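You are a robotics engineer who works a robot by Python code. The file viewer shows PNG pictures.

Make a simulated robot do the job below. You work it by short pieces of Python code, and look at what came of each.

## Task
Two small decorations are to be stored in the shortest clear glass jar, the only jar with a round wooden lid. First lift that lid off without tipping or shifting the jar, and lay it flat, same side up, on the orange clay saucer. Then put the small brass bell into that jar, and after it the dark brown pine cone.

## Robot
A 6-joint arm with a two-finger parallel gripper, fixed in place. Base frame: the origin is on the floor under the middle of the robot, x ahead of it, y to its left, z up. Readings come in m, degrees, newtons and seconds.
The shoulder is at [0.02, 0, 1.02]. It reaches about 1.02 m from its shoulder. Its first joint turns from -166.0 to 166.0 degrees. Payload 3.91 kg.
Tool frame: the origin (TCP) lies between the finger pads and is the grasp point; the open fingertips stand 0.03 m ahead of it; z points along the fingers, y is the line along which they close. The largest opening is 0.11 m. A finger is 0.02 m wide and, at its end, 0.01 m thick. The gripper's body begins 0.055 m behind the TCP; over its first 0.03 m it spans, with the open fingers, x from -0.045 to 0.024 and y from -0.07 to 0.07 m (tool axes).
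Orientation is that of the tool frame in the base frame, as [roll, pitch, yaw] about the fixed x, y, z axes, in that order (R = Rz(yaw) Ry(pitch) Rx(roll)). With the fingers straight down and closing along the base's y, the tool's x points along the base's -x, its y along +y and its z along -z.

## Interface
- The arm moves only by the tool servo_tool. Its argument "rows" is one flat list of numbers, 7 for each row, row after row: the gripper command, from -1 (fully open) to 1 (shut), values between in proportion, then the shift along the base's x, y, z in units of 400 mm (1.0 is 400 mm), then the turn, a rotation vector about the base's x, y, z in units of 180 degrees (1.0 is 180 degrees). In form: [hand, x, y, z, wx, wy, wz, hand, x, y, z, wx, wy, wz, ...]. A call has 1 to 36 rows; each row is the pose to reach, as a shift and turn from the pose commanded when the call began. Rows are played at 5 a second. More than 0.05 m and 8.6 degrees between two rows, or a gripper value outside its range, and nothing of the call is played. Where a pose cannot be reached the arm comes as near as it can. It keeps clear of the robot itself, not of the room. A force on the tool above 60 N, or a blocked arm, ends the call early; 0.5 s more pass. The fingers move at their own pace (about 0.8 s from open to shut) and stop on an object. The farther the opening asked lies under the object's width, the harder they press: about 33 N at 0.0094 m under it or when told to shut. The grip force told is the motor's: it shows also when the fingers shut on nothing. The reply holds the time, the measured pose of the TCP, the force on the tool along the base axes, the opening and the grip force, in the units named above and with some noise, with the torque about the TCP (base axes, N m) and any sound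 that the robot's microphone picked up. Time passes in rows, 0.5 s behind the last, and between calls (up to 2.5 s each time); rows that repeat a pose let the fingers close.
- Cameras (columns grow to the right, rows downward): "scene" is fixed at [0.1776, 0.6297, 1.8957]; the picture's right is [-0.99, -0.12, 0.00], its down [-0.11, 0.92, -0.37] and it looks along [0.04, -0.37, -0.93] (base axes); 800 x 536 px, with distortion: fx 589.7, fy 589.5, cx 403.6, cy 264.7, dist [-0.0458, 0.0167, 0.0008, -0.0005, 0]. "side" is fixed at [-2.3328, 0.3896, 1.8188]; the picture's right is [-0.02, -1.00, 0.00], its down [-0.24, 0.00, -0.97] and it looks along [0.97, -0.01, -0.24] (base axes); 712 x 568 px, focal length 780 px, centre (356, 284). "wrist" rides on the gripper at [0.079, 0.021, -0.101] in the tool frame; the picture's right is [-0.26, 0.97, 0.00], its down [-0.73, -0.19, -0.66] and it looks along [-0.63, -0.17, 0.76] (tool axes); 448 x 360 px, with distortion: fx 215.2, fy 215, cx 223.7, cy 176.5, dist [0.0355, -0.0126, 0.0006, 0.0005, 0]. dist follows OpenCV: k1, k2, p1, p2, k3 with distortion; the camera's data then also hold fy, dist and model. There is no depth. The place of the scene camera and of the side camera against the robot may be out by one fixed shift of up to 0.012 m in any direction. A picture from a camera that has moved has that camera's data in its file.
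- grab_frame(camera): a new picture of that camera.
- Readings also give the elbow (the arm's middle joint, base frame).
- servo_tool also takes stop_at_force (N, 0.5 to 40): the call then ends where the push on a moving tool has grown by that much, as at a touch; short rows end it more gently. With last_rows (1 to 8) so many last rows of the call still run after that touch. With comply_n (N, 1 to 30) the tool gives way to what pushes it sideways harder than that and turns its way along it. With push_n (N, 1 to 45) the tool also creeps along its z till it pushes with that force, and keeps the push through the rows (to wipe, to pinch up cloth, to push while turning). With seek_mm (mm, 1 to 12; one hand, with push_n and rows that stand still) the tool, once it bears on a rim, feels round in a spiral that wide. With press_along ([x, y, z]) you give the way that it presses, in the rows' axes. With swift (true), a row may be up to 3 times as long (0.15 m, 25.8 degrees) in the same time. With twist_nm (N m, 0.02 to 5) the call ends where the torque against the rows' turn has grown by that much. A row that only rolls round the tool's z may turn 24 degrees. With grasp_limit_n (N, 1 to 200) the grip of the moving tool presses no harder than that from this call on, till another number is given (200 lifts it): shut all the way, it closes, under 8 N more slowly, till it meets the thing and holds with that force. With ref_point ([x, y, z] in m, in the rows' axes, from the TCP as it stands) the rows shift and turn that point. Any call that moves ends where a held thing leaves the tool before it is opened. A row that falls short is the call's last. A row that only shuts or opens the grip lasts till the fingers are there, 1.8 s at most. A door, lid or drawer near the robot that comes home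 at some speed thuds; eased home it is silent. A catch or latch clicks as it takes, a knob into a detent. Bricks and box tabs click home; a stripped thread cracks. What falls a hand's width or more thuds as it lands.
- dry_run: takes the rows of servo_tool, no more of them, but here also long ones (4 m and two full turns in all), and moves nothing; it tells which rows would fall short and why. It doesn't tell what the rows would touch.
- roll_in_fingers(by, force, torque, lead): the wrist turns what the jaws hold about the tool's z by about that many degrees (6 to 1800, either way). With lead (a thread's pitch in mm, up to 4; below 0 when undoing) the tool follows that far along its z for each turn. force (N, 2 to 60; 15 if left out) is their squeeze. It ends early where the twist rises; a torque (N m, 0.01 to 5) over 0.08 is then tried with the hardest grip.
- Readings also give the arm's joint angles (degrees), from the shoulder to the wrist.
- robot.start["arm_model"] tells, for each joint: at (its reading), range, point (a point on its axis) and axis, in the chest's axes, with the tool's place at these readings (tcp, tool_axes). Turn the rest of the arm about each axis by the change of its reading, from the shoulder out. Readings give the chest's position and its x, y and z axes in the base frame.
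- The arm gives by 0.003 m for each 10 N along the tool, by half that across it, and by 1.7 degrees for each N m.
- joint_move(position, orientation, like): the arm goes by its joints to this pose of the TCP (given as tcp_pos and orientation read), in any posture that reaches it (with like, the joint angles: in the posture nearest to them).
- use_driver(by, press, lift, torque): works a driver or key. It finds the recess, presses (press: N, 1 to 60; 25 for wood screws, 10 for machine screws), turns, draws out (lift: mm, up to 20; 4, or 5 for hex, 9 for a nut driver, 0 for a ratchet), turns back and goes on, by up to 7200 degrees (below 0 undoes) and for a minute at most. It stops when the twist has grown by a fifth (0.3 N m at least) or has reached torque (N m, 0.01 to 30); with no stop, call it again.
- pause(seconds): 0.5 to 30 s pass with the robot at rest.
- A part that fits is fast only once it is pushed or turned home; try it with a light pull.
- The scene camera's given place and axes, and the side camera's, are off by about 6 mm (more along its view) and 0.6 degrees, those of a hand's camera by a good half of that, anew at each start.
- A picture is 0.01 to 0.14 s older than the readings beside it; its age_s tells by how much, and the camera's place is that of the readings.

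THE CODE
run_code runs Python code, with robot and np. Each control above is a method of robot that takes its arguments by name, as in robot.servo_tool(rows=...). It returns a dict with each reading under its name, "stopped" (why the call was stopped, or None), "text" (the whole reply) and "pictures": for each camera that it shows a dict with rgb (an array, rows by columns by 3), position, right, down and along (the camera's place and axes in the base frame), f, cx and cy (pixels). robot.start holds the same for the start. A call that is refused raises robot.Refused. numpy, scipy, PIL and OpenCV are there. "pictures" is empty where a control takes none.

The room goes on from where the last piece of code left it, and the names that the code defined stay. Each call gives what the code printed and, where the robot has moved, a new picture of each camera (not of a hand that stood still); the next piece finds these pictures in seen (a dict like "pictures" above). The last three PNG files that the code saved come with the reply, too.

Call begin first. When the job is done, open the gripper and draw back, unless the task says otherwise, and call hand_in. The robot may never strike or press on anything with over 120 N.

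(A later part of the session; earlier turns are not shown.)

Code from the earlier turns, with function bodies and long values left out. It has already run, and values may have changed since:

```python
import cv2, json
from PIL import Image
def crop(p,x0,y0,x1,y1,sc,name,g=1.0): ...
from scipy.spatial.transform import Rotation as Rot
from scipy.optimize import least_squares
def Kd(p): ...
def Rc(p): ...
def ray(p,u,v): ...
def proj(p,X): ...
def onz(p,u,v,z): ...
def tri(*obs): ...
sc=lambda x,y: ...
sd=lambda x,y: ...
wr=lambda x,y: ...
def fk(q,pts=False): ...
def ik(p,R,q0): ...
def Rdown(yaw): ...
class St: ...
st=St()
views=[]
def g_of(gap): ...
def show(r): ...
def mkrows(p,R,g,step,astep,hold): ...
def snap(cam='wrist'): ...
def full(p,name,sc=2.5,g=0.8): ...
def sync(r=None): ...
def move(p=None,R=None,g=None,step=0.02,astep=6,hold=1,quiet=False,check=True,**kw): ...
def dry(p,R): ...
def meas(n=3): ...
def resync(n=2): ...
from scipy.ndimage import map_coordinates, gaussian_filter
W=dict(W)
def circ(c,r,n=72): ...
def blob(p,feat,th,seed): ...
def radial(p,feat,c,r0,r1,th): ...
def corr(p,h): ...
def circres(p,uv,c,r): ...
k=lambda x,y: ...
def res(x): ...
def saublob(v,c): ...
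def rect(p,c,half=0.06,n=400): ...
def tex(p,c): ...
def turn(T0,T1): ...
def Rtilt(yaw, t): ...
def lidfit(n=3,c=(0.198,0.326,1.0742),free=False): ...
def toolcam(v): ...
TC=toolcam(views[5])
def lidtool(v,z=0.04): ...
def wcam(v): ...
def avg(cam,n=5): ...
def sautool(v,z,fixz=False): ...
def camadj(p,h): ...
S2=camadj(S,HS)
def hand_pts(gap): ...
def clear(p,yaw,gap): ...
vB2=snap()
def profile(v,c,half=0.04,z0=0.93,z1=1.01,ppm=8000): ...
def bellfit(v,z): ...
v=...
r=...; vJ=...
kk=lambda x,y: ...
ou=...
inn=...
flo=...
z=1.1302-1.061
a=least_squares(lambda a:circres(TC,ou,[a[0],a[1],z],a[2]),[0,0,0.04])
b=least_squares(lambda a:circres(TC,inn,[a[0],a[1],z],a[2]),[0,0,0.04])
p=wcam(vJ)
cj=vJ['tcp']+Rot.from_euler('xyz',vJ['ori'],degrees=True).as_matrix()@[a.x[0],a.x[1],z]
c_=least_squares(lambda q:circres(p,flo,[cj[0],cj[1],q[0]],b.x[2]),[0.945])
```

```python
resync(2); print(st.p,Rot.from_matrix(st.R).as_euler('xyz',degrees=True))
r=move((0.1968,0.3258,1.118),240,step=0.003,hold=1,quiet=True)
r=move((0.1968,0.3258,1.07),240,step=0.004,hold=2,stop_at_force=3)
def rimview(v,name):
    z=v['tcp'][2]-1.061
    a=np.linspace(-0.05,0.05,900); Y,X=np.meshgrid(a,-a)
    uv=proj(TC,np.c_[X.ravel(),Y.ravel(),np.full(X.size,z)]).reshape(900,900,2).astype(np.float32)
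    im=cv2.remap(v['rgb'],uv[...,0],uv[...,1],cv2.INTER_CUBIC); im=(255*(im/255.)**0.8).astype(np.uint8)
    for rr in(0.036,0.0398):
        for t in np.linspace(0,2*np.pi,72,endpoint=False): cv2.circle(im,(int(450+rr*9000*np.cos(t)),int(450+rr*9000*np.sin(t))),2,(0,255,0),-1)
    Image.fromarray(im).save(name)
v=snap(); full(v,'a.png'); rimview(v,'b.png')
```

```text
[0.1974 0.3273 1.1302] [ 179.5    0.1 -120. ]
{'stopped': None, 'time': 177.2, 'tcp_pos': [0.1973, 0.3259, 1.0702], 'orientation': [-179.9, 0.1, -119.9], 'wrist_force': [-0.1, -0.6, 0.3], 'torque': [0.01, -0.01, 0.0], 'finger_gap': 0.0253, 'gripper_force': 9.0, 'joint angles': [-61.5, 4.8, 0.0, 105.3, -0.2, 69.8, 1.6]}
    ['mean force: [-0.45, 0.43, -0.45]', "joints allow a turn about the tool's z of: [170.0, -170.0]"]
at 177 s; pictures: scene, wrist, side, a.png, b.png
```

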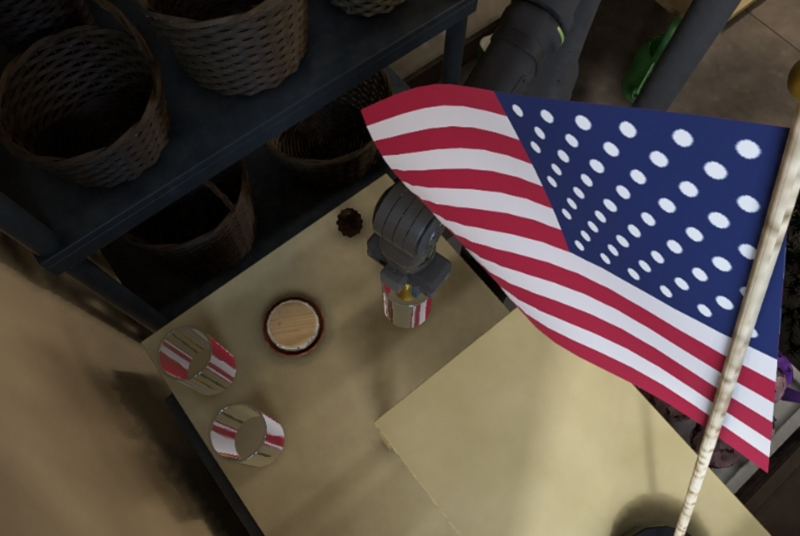

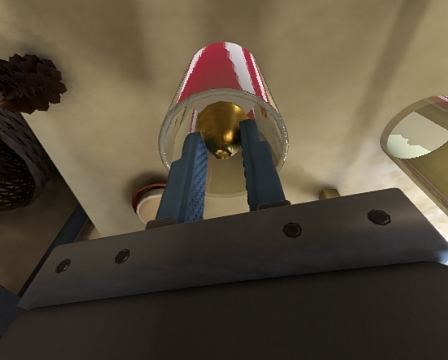

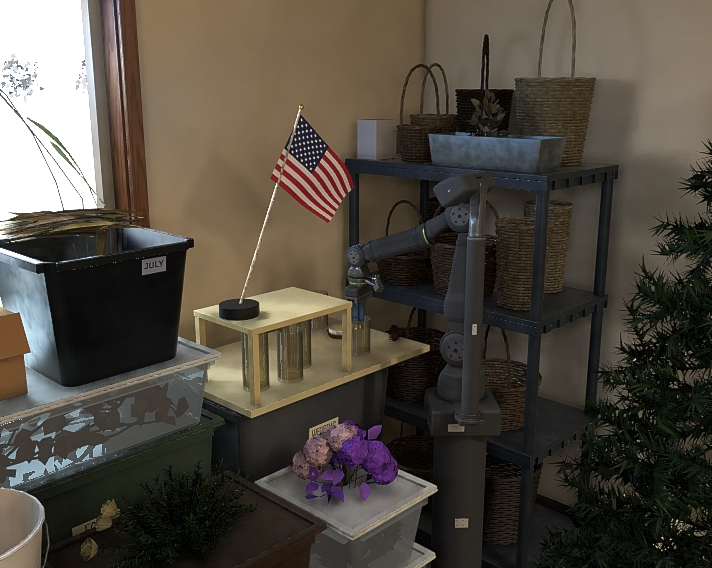

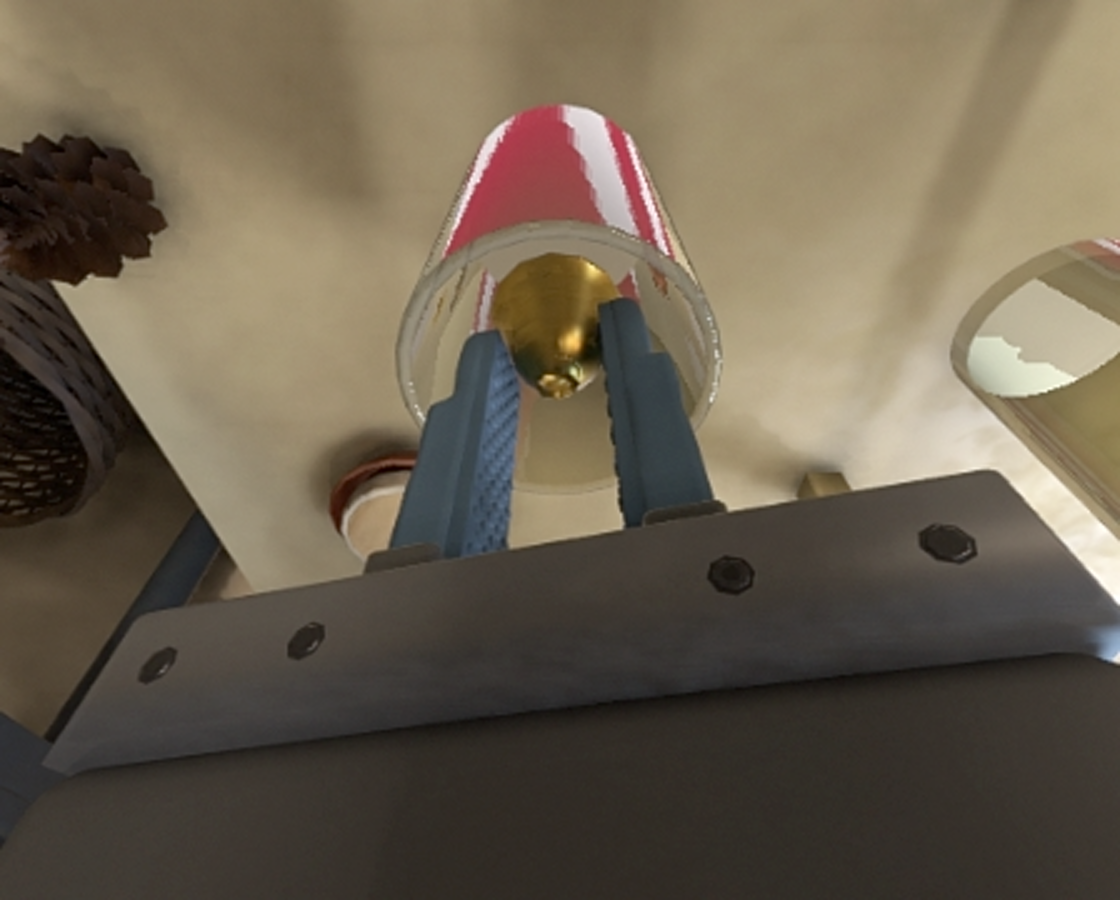

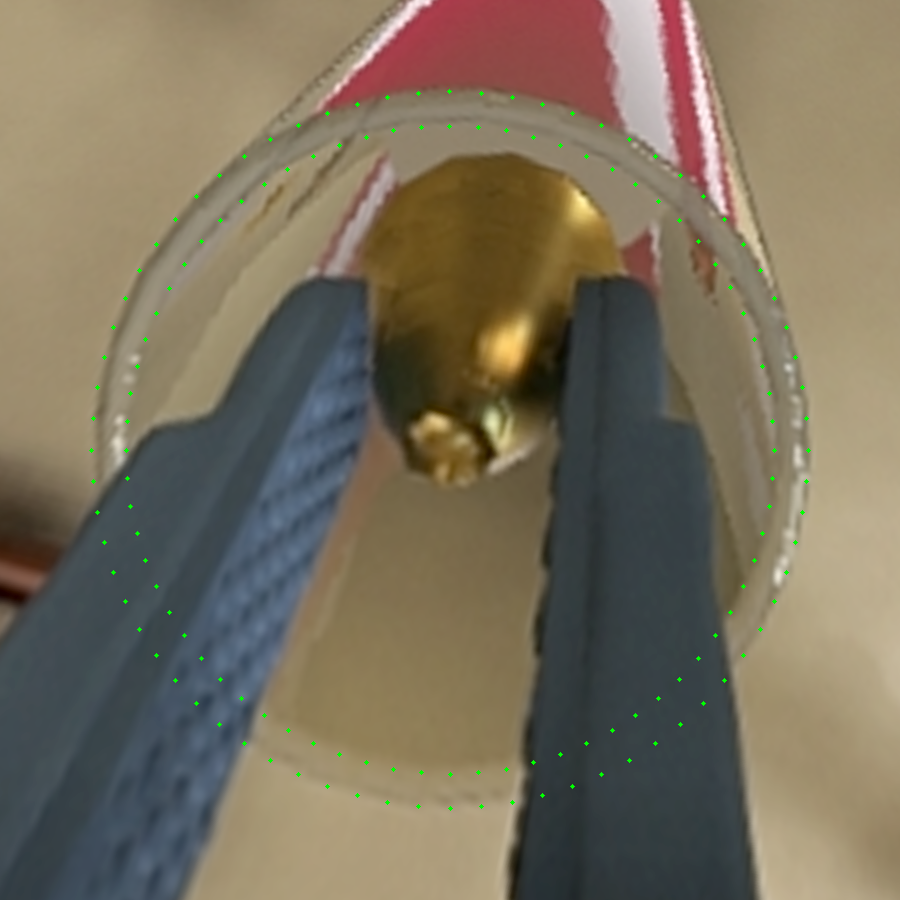

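```python
r=move(st.p+[0,0,-0.044],step=0.003,hold=1,stop_at_force=2.5)
if not r['stopped']:
    v=snap(); rimview(v,'b.png')
    r=move(st.p+[0,0,-0.015],step=0.001,hold=2,stop_at_force=2.5)
v=snap(); full(v,'a.png'); rimview(v,'c.png')
```

```text
{'stopped': None, 'time': 181.4, 'tcp_pos': [0.1975, 0.3258, 1.0268], 'orientation': [-179.9, 0.1, -119.9], 'wrist_force': [-0.2, 1.2, -0.2], 'torque': [0.03, 0.02, -0.02], 'finger_gap': 0.0253, 'gripper_force': 8.8, 'joint angles': [-61.5, 7.9, 0.0, 109.2, -0.2, 62.9, 1.6]}
    ["joints allow a turn about the tool's z of: [170.0, -170.0]"]
{'stopped': None, 'time': 185.8, 'tcp_pos': [0.1974, 0.3253, 1.011], 'orientation': [-179.9, 0.1, -119.9], 'wrist_force': [-0.6, -0.4, -0.4], 'torque': [0.0, -0.01, -0.01], 'finger_gap': 0.0253, 'gripper_force': 8.3, 'joint angles': [-61.5, 9.1, 0.0, 110.4, -0.2, 60.5, 1.6]}
    ['mean force: [0.27, 0.0, -0.38]', "joints allow a turn about the tool's z of: [170.0, -170.0]"]
at 186 s; pictures: scene, wrist, side, b.png, a.png, c.png
```

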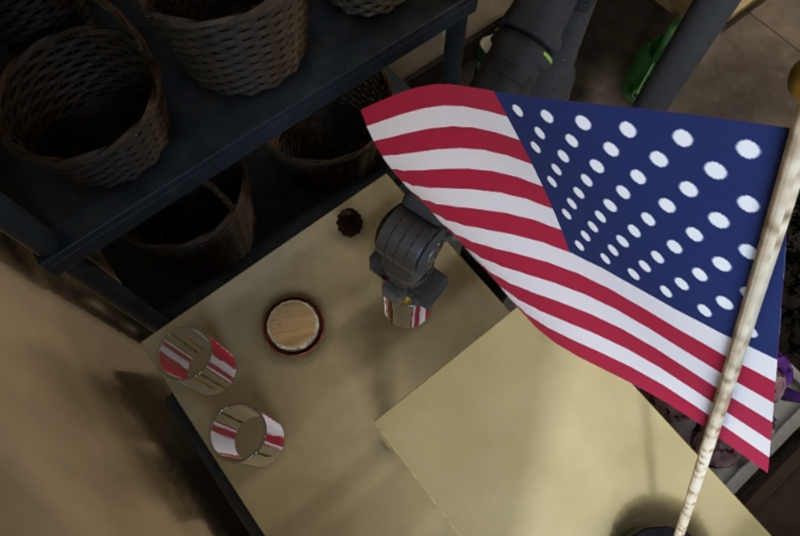

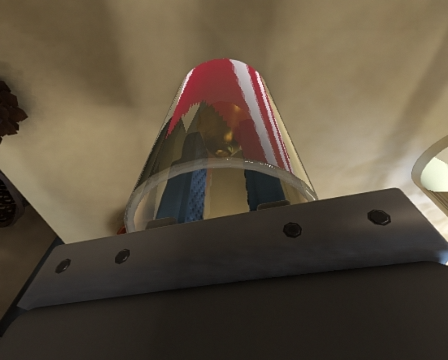

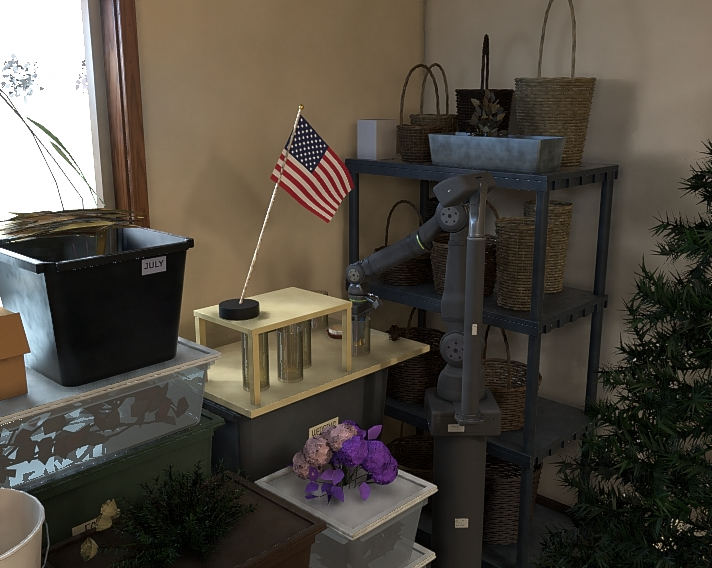

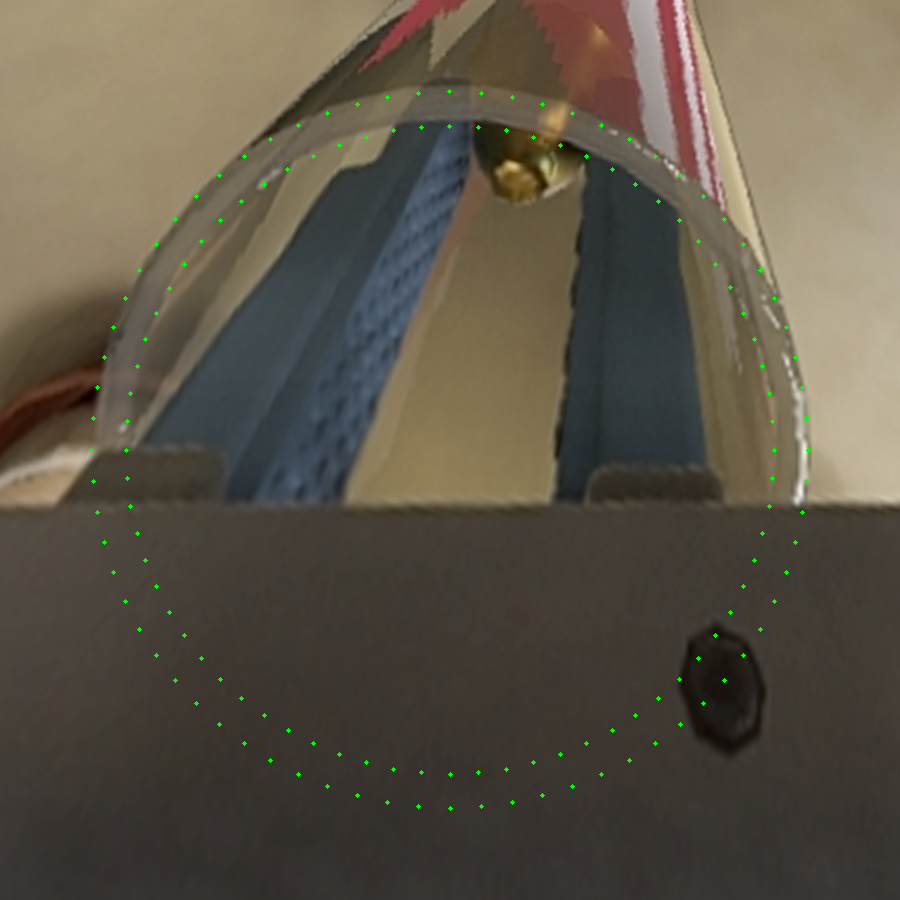

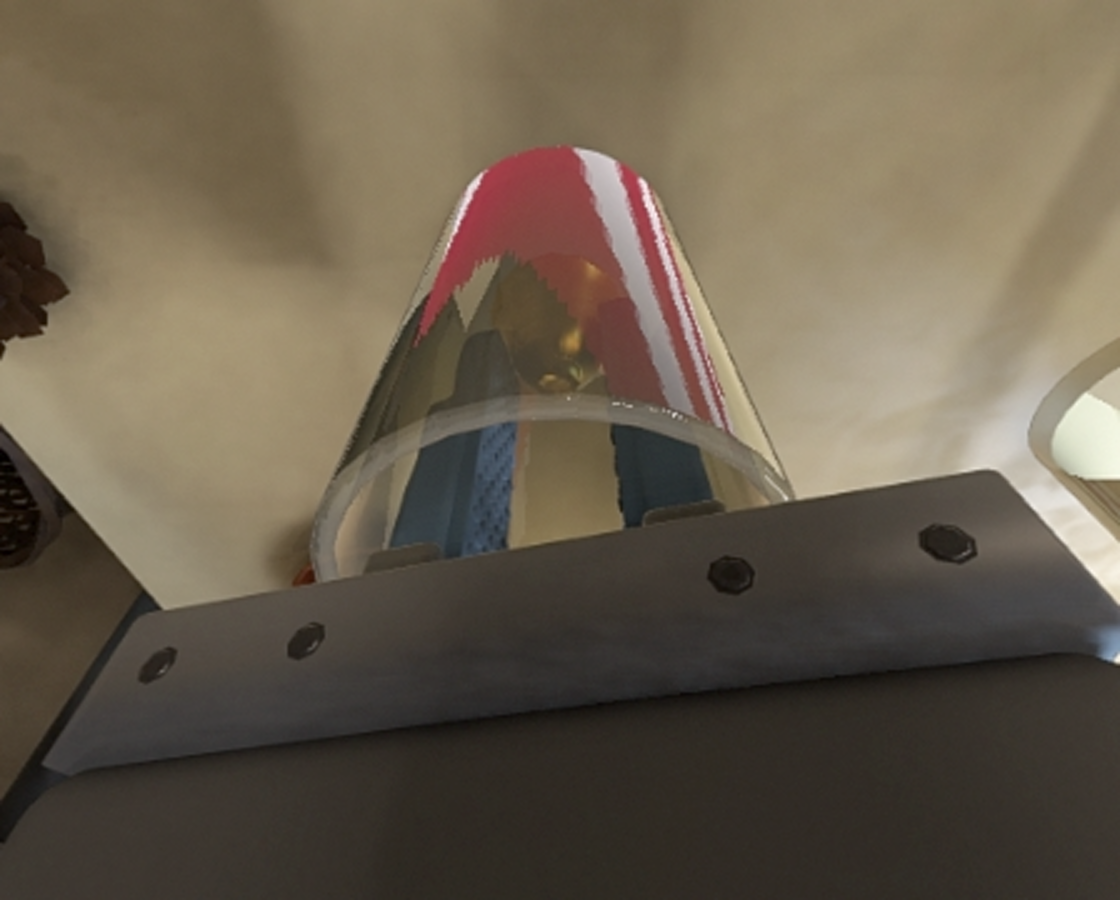

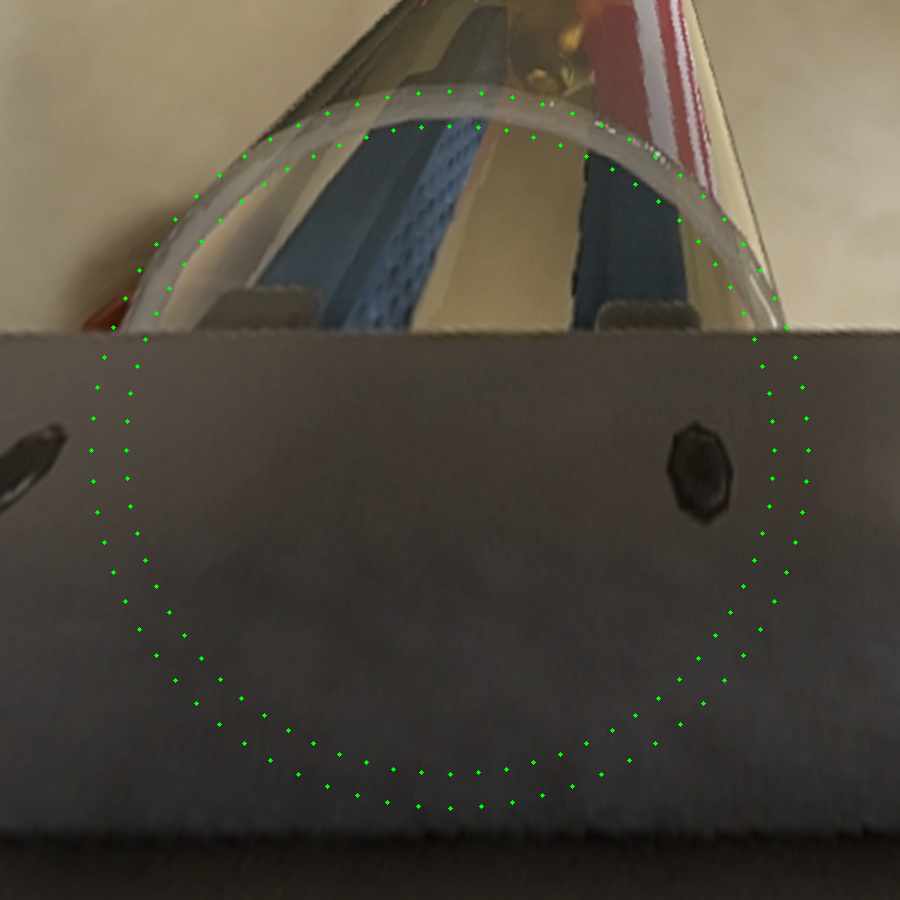

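```python
r=move(st.p+[0,0,-0.002],step=0.0006,hold=1,stop_at_force=2.5)
r=move(g=g_of(0.0295),hold=7)
v=snap(); full(v,'a.png'); rimview(v,'c.png')
```

```text
{'stopped': None, 'time': 187.2, 'tcp_pos': [0.1956, 0.3253, 1.0096], 'orientation': [-179.9, 0.1, -119.9], 'wrist_force': [0.8, 0.0, -0.2], 'torque': [-0.02, 0.03, -0.01], 'finger_gap': 0.0253, 'gripper_force': 8.7, 'joint angles': [-61.5, 9.2, 0.0, 110.6, -0.2, 60.1, 1.6]}
    ["joints allow a turn about the tool's z of: [170.0, -170.0]"]
{'stopped': None, 'time': 189.2, 'tcp_pos': [0.1956, 0.3253, 1.0096], 'orientation': [-179.9, 0.1, -119.9], 'wrist_force': [-1.1, 0.2, -1.2], 'torque': [0.0, 0.02, -0.01], 'finger_gap': 0.0294, 'gripper_force': 0.0, 'joint angles': [-61.5, 9.2, 0.0, 110.6, -0.2, 60.1, 1.6]}
    ['mean force: [-0.13, 0.0, 0.0]', "joints allow a turn about the tool's z of: [170.0, -170.0]"]
at 189 s; pictures: scene, wrist, side, a.png, c.png
```

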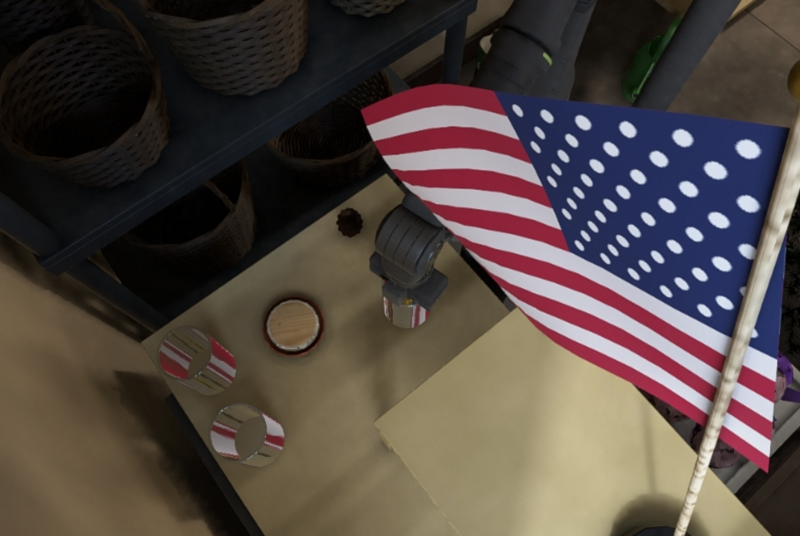

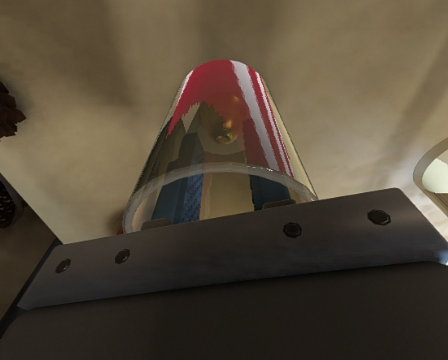

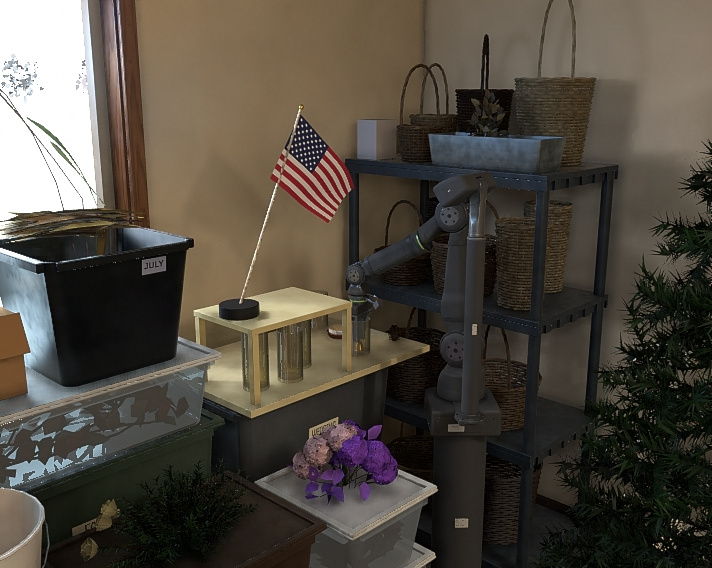

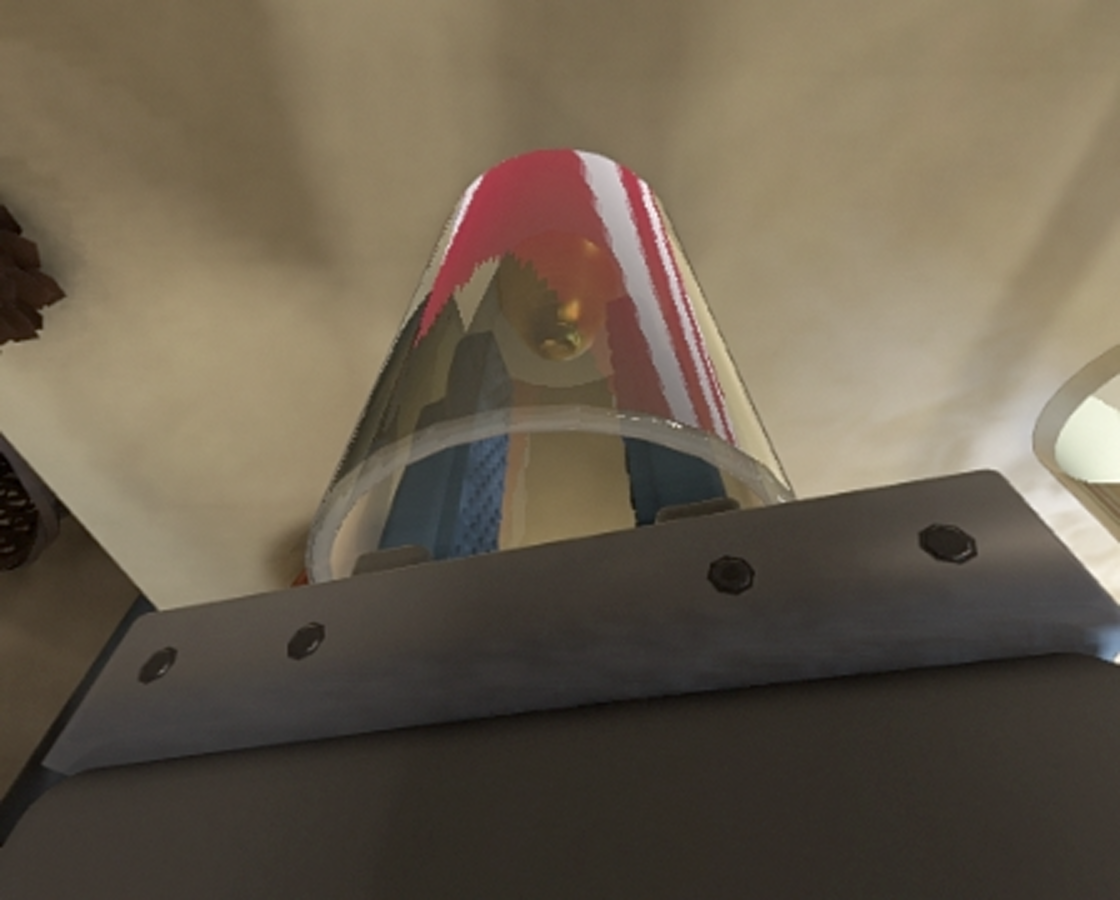

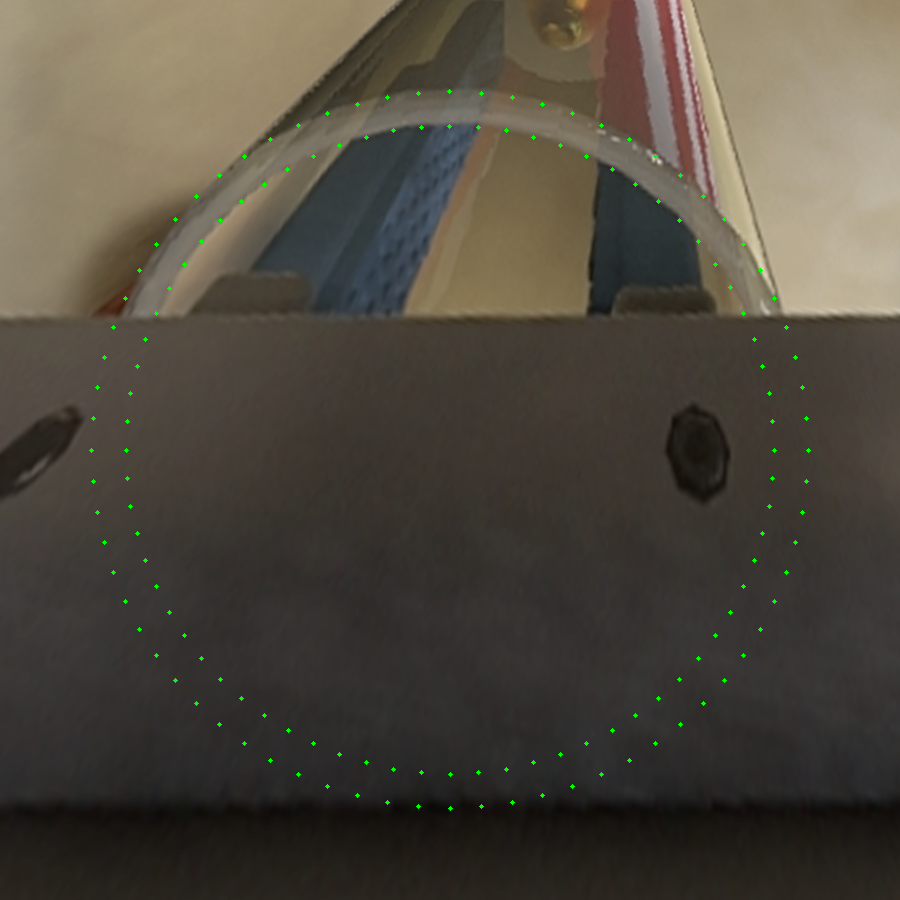

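```python
r=move(st.p+[0,0,0.05],step=0.003,hold=1,stop_at_force=2.5,quiet=True)
if not r['stopped']:
    r=move(st.p+[0,0,0.065],step=0.005,hold=2,stop_at_force=2.5); v=snap(); vJ2=v; crop(v,160,20,290,170,6,'a.png',0.9)
def conemask(v):
    im=cv2.resize(v['rgb'],None,fx=4,fy=4,interpolation=cv2.INTER_CUBIC).astype(float); return im
# cone axis from near-overhead views
print(tri((wcam(W),*k(438,153)),(wcam(views[0]),*k(473,166)),(wcam(views[1]),*k(331,149)),(wcam(views[2]),*k(177,113)),(wcam(views[4]),*k(444,425)),(S2,*sc(659,187)[1:])))
CN=[0.3145,0.197]
Image.fromarray(np.hstack([profile(v_,CN,half=0.035,z0=0.92,z1=1.03,ppm=6000) for v_ in (views[4],vB2,vJ)])).save('b.png')
```

```text
{'stopped': None, 'time': 198.1, 'tcp_pos': [0.1964, 0.326, 1.1262], 'orientation': [-179.9, 0.1, -119.9], 'wrist_force': [0.1, 0.6, 0.0], 'torque': [0.03, -0.01, -0.04], 'finger_gap': 0.0294, 'gripper_force': 0.1, 'joint angles': [-61.5, 2.0, 0.0, 99.7, -0.2, 78.1, 1.6]}
    ['mean force: [-0.01, 0.05, 0.37]', "joints allow a turn about the tool's z of: [170.0, -170.0]"]
(array([0.3138, 0.1948, 0.9669]), [0.0013, 0.0009, 0.0016, 0.0015, 0.0008, 0.0014])
at 198 s; pictures: scene, wrist, side, a.png, b.png
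```

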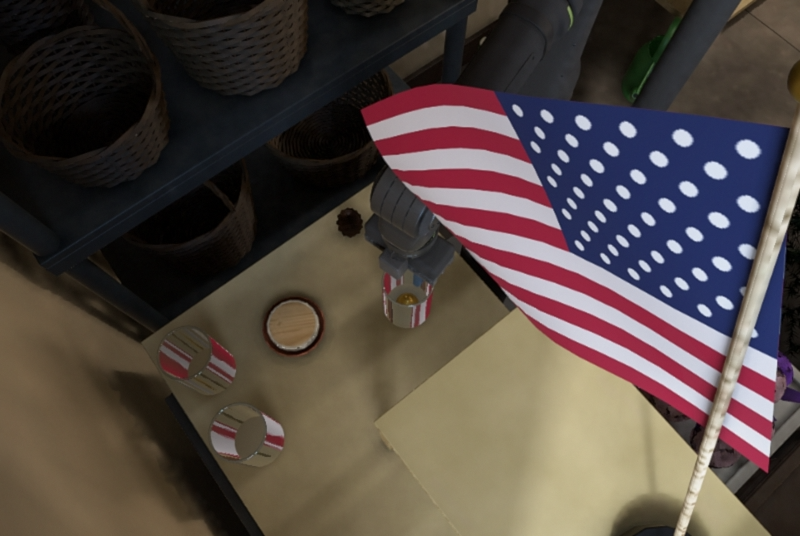

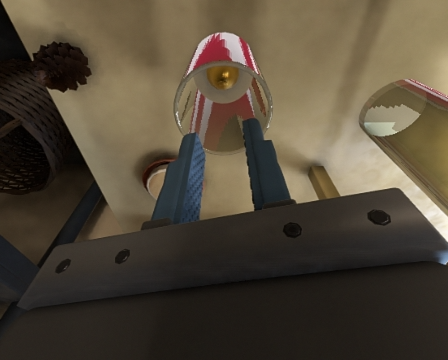

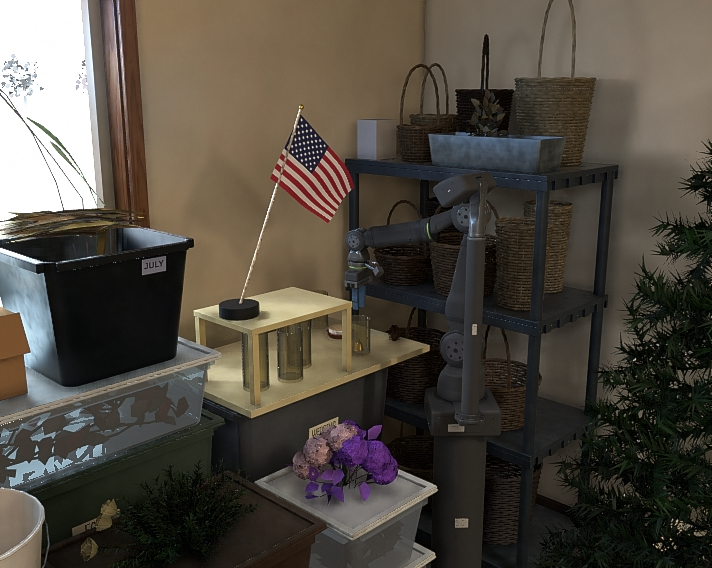

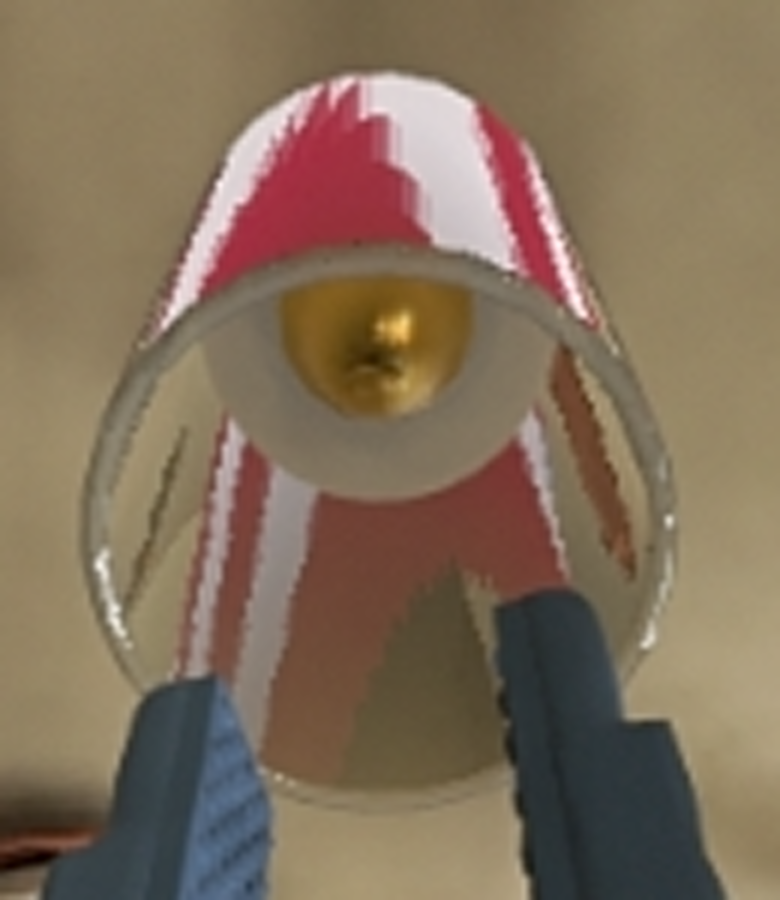

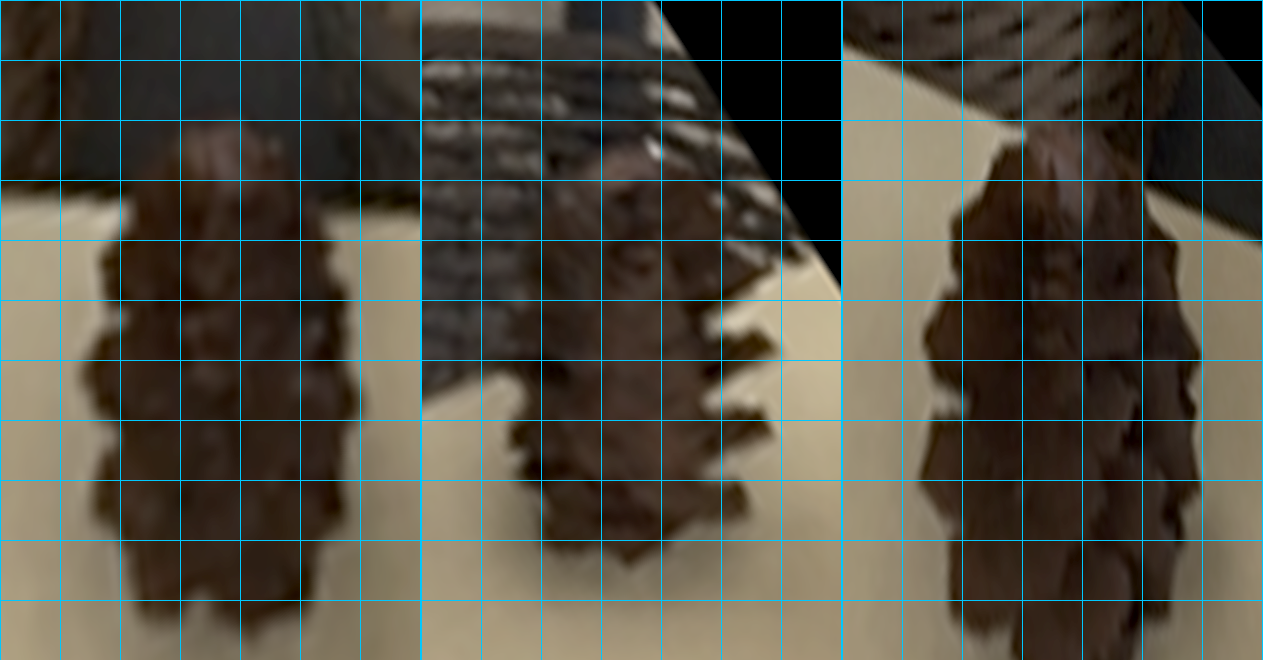

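```python
r=move((0.29,0.27,1.126),240,g=g_of(0.07),step=0.015,quiet=True,grasp_limit_n=200)
r=move((0.3138,0.195,1.10),240,step=0.015,quiet=True)
r=move((0.3138,0.195,1.055),240,step=0.008,hold=2); vC1=snap(); full(vC1,'a.png',g=0.6); crop(vC1,170,50,280,160,8,'b.png',0.5)
```

```text
{'stopped': None, 'time': 204.2, 'tcp_pos': [0.3135, 0.1956, 1.0551], 'orientation': [-180.0, 0.1, -119.9], 'wrist_force': [0.0, -0.5, -0.4], 'torque': [0.0, -0.02, 0.0], 'finger_gap': 0.0701, 'gripper_force': 0.0, 'joint angles': [-33.5, 3.3, 0.0, 109.2, -0.1, 67.4, -26.4]}
    ['mean force: [-0.36, 0.16, -0.39]', "joints allow a turn about the tool's z of: [190.0, -140.0]"]
at 204 s; pictures: scene, wrist, side, a.png, b.png
```

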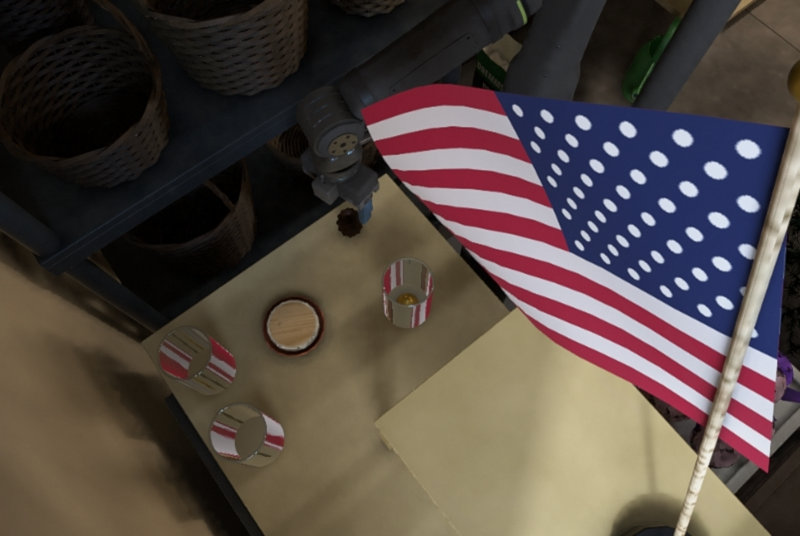

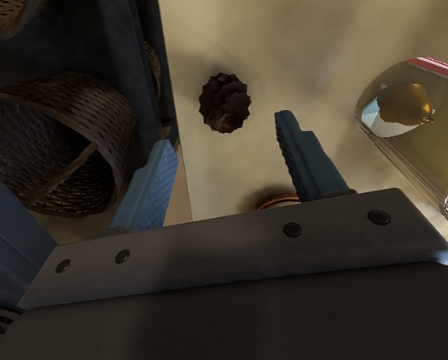

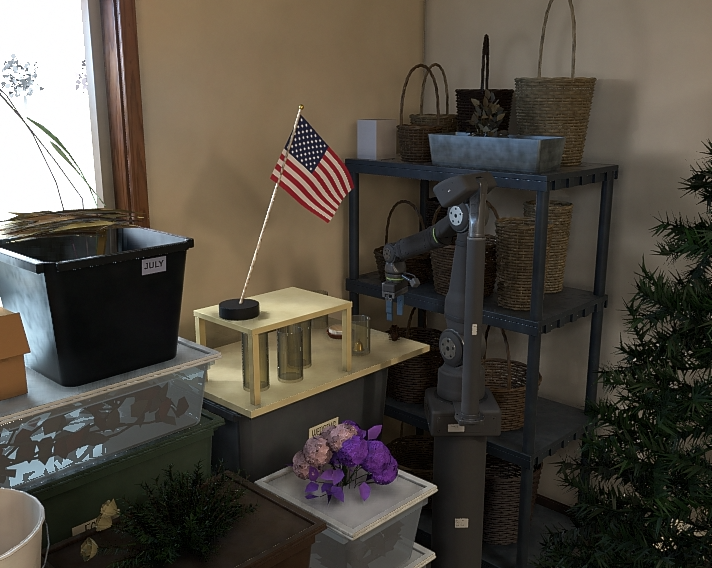

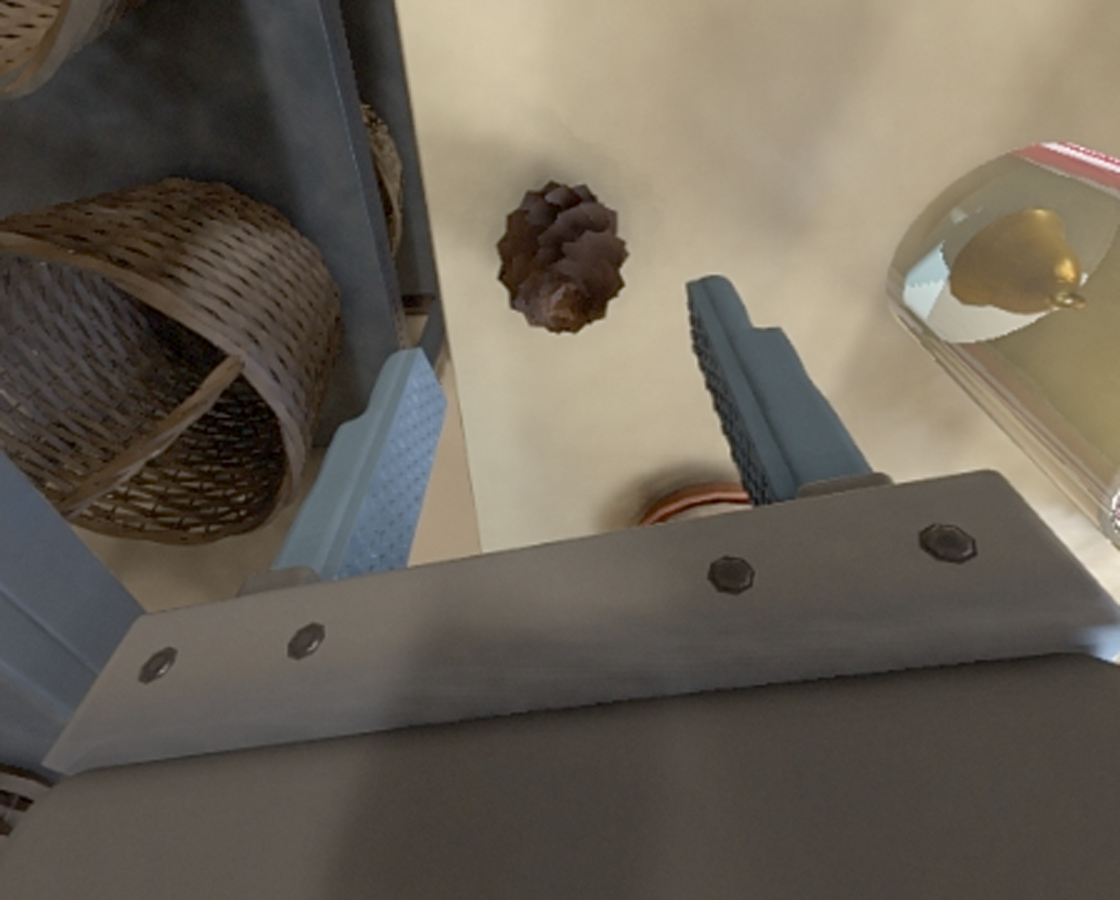

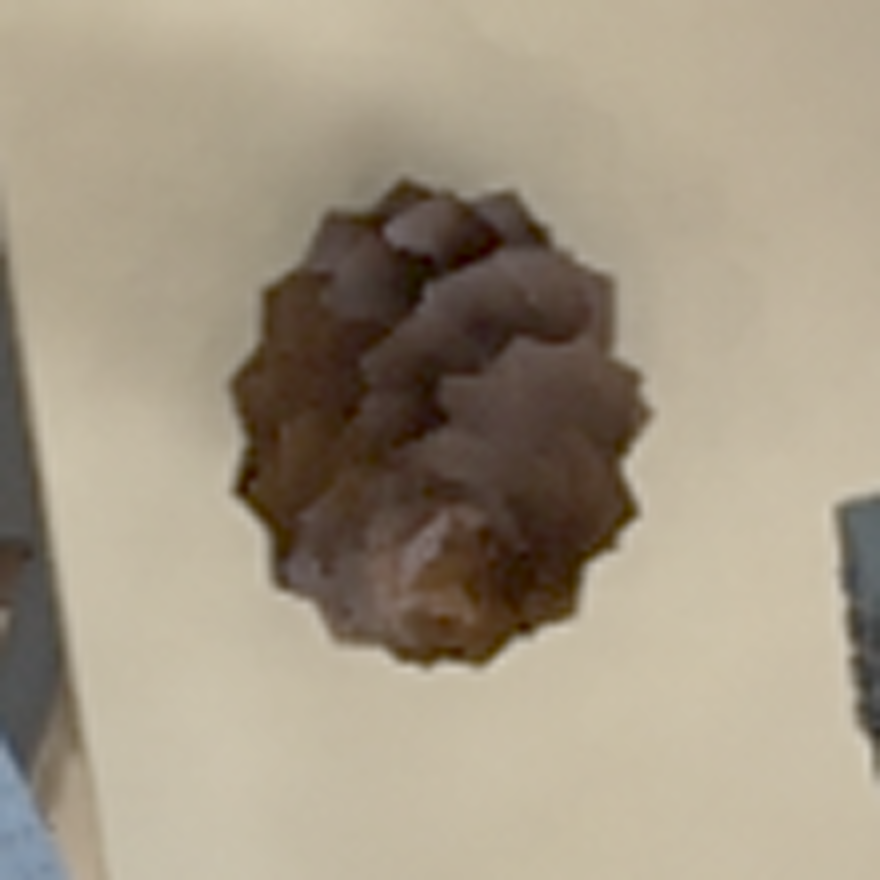

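```python
xs=np.arange(0.28,0.35,0.001);ys=np.arange(0.16,0.23,0.001);zs=np.arange(0.94,1.02,0.002)
G=np.stack(np.meshgrid(xs,ys,zs,indexing='ij'),-1).reshape(-1,3); cnt=np.zeros(len(G))
used=0
for v_ in [W,views[0],views[1],views[2],views[4],views[15],vJ,vJ2,vC1,vB2,S2]:
    p=v_ if v_ is S2 else wcam(v_)
    uv=proj(p,G); g=v_['rgb'].astype(float)[...,1]
    val=map_coordinates(g,[uv[:,1],uv[:,0]],order=1,cval=0); cnt+=val>75
occ=(cnt<1).reshape(len(xs),len(ys),len(zs))
for j in range(0,len(zs),2):
    I,J=np.where(occ[:,:,j])
    if len(I): 
        P=np.c_[xs[I],ys[J]]; yy=P@[-0.866,0.5]; print(round(zs[j],3),P.mean(0),round(np.sqrt(len(I)/np.pi),1),'width along y',round(np.ptp(yy),3),'mid',round((yy.max()+yy.min())/2-np.array([0.3135,0.1956])@[-0.866,0.5],4))
```

```text
0.94 [0.3173 0.1915] 17.3 width along y 0.038 mid -0.0068
0.944 [0.3163 0.1938] 19.2 width along y 0.041 mid -0.0044
0.948 [0.3158 0.1947] 20.1 width along y 0.068 mid -0.0147
0.952 [0.3156 0.1948] 20.6 width along y 0.07 mid -0.0137
0.956 [0.3154 0.1948] 20.9 width along y 0.071 mid -0.0132
0.96 [0.3156 0.1948] 21.2 width along y 0.071 mid -0.0133
0.964 [0.3154 0.1948] 21.6 width along y 0.071 mid -0.0129
0.968 [0.3158 0.1946] 21.6 width along y 0.072 mid -0.0123
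0.972 [0.3161 0.1942] 21.4 width along y 0.073 mid -0.0122
0.976 [0.3157 0.1942] 21.4 width along y 0.071 mid -0.0129
0.98 [0.3159 0.1937] 20.8 width along y 0.073 mid -0.0121
0.984 [0.3159 0.1931] 20.2 width along y 0.07 mid -0.0136
0.988 [0.3154 0.1926] 19.9 width along y 0.07 mid -0.0135
0.992 [0.3154 0.1918] 18.9 width along y 0.073 mid -0.0122
0.996 [0.316  0.1906] 17.7 width along y 0.072 mid -0.0123
1.0 [0.318  0.1887] 16.5 width along y 0.07 mid -0.0134
1.004 [0.3197 0.1867] 15.4 width along y 0.07 mid -0.0137
1.008 [0.3224 0.1838] 14.1 width along y 0.069 mid -0.0135
1.012 [0.3218 0.1841] 11.9 width along y 0.064 mid -0.0111
1.016 [0.3177 0.1845] 9.0 width along y 0.058 mid -0.01
1.02 [0.3194 0.1789] 7.5 width along y 0.055 mid -0.0118
at 204 s; pictures: none, as the robot has not moved
```

```python
r=move((0.3138,0.195,1.055),190,hold=2,quiet=True); vC2=snap(); crop(vC2,170,50,280,160,8,'a.png',0.5)
r=move((0.3138,0.195,1.055),280,hold=2,quiet=True); vC3=snap(); crop(vC3,170,50,280,160,8,'b.png',0.5)
from scipy.ndimage import label
for v_ in (vC2,vC3):
    p=wcam(v_); uv=proj(p,G); g=v_['rgb'].astype(float)[...,1]
    cnt+=map_coordinates(g,[uv[:,1],uv[:,0]],order=1,cval=0)>70
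occ=(cnt<1).reshape(len(xs),len(ys),len(zs)); lb,n=label(occ); occ=lb==lb[34,35,12]
for j in range(0,len(zs),2):
    I,J=np.where(occ[:,:,j])
    if len(I): 
        P=np.c_[xs[I],ys[J]]; yy=P@[-0.866,0.5]; print(round(zs[j],3),P.mean(0),round(np.sqrt(len(I)/np.pi),1),'width along y',round(np.ptp(yy),3),'mid',round((yy.max()+yy.min())/2-np.array([0.3135,0.1956])@[-0.866,0.5],4))
```

```text
0.94 [0.3168 0.1919] 17.0 width along y 0.035 mid -0.0054
0.944 [0.3159 0.194 ] 19.0 width along y 0.039 mid -0.0035
0.948 [0.3155 0.195 ] 19.9 width along y 0.043 mid -0.0022
0.952 [0.3151 0.1952] 20.4 width along y 0.044 mid -0.001
0.956 [0.3148 0.1954] 20.7 width along y 0.045 mid -0.0002
0.96 [0.3146 0.1958] 20.8 width along y 0.044 mid -0.0001
0.964 [0.3141 0.1959] 21.0 width along y 0.045 mid 0.0002
0.968 [0.3145 0.1959] 21.1 width along y 0.047 mid 0.0007
0.972 [0.3144 0.196 ] 20.7 width along y 0.045 mid 0.0007
0.976 [0.3138 0.1964] 20.5 width along y 0.044 mid 0.0009
0.98 [0.3137 0.1962] 19.7 width along y 0.042 mid 0.0013
0.984 [0.3128 0.1962] 19.0 width along y 0.038 mid 0.0009
0.988 [0.3119 0.1964] 17.9 width along y 0.036 mid 0.0016
0.992 [0.3114 0.1962] 16.3 width along y 0.033 mid 0.002
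0.996 [0.3108 0.1958] 14.5 width along y 0.029 mid 0.0024
1.0 [0.3103 0.1957] 12.5 width along y 0.025 mid 0.0025
1.004 [0.3102 0.1954] 10.5 width along y 0.022 mid 0.0032
1.008 [0.31   0.1948] 8.5 width along y 0.019 mid 0.0032
1.012 [0.3092 0.1952] 6.6 width along y 0.016 mid 0.0039
1.016 [0.3089 0.1946] 4.6 width along y 0.011 mid 0.0041
1.02 [0.309  0.1944] 2.3 width along y 0.005 mid 0.0033
at 211 s; pictures: scene, wrist, side, a.png, b.png
```

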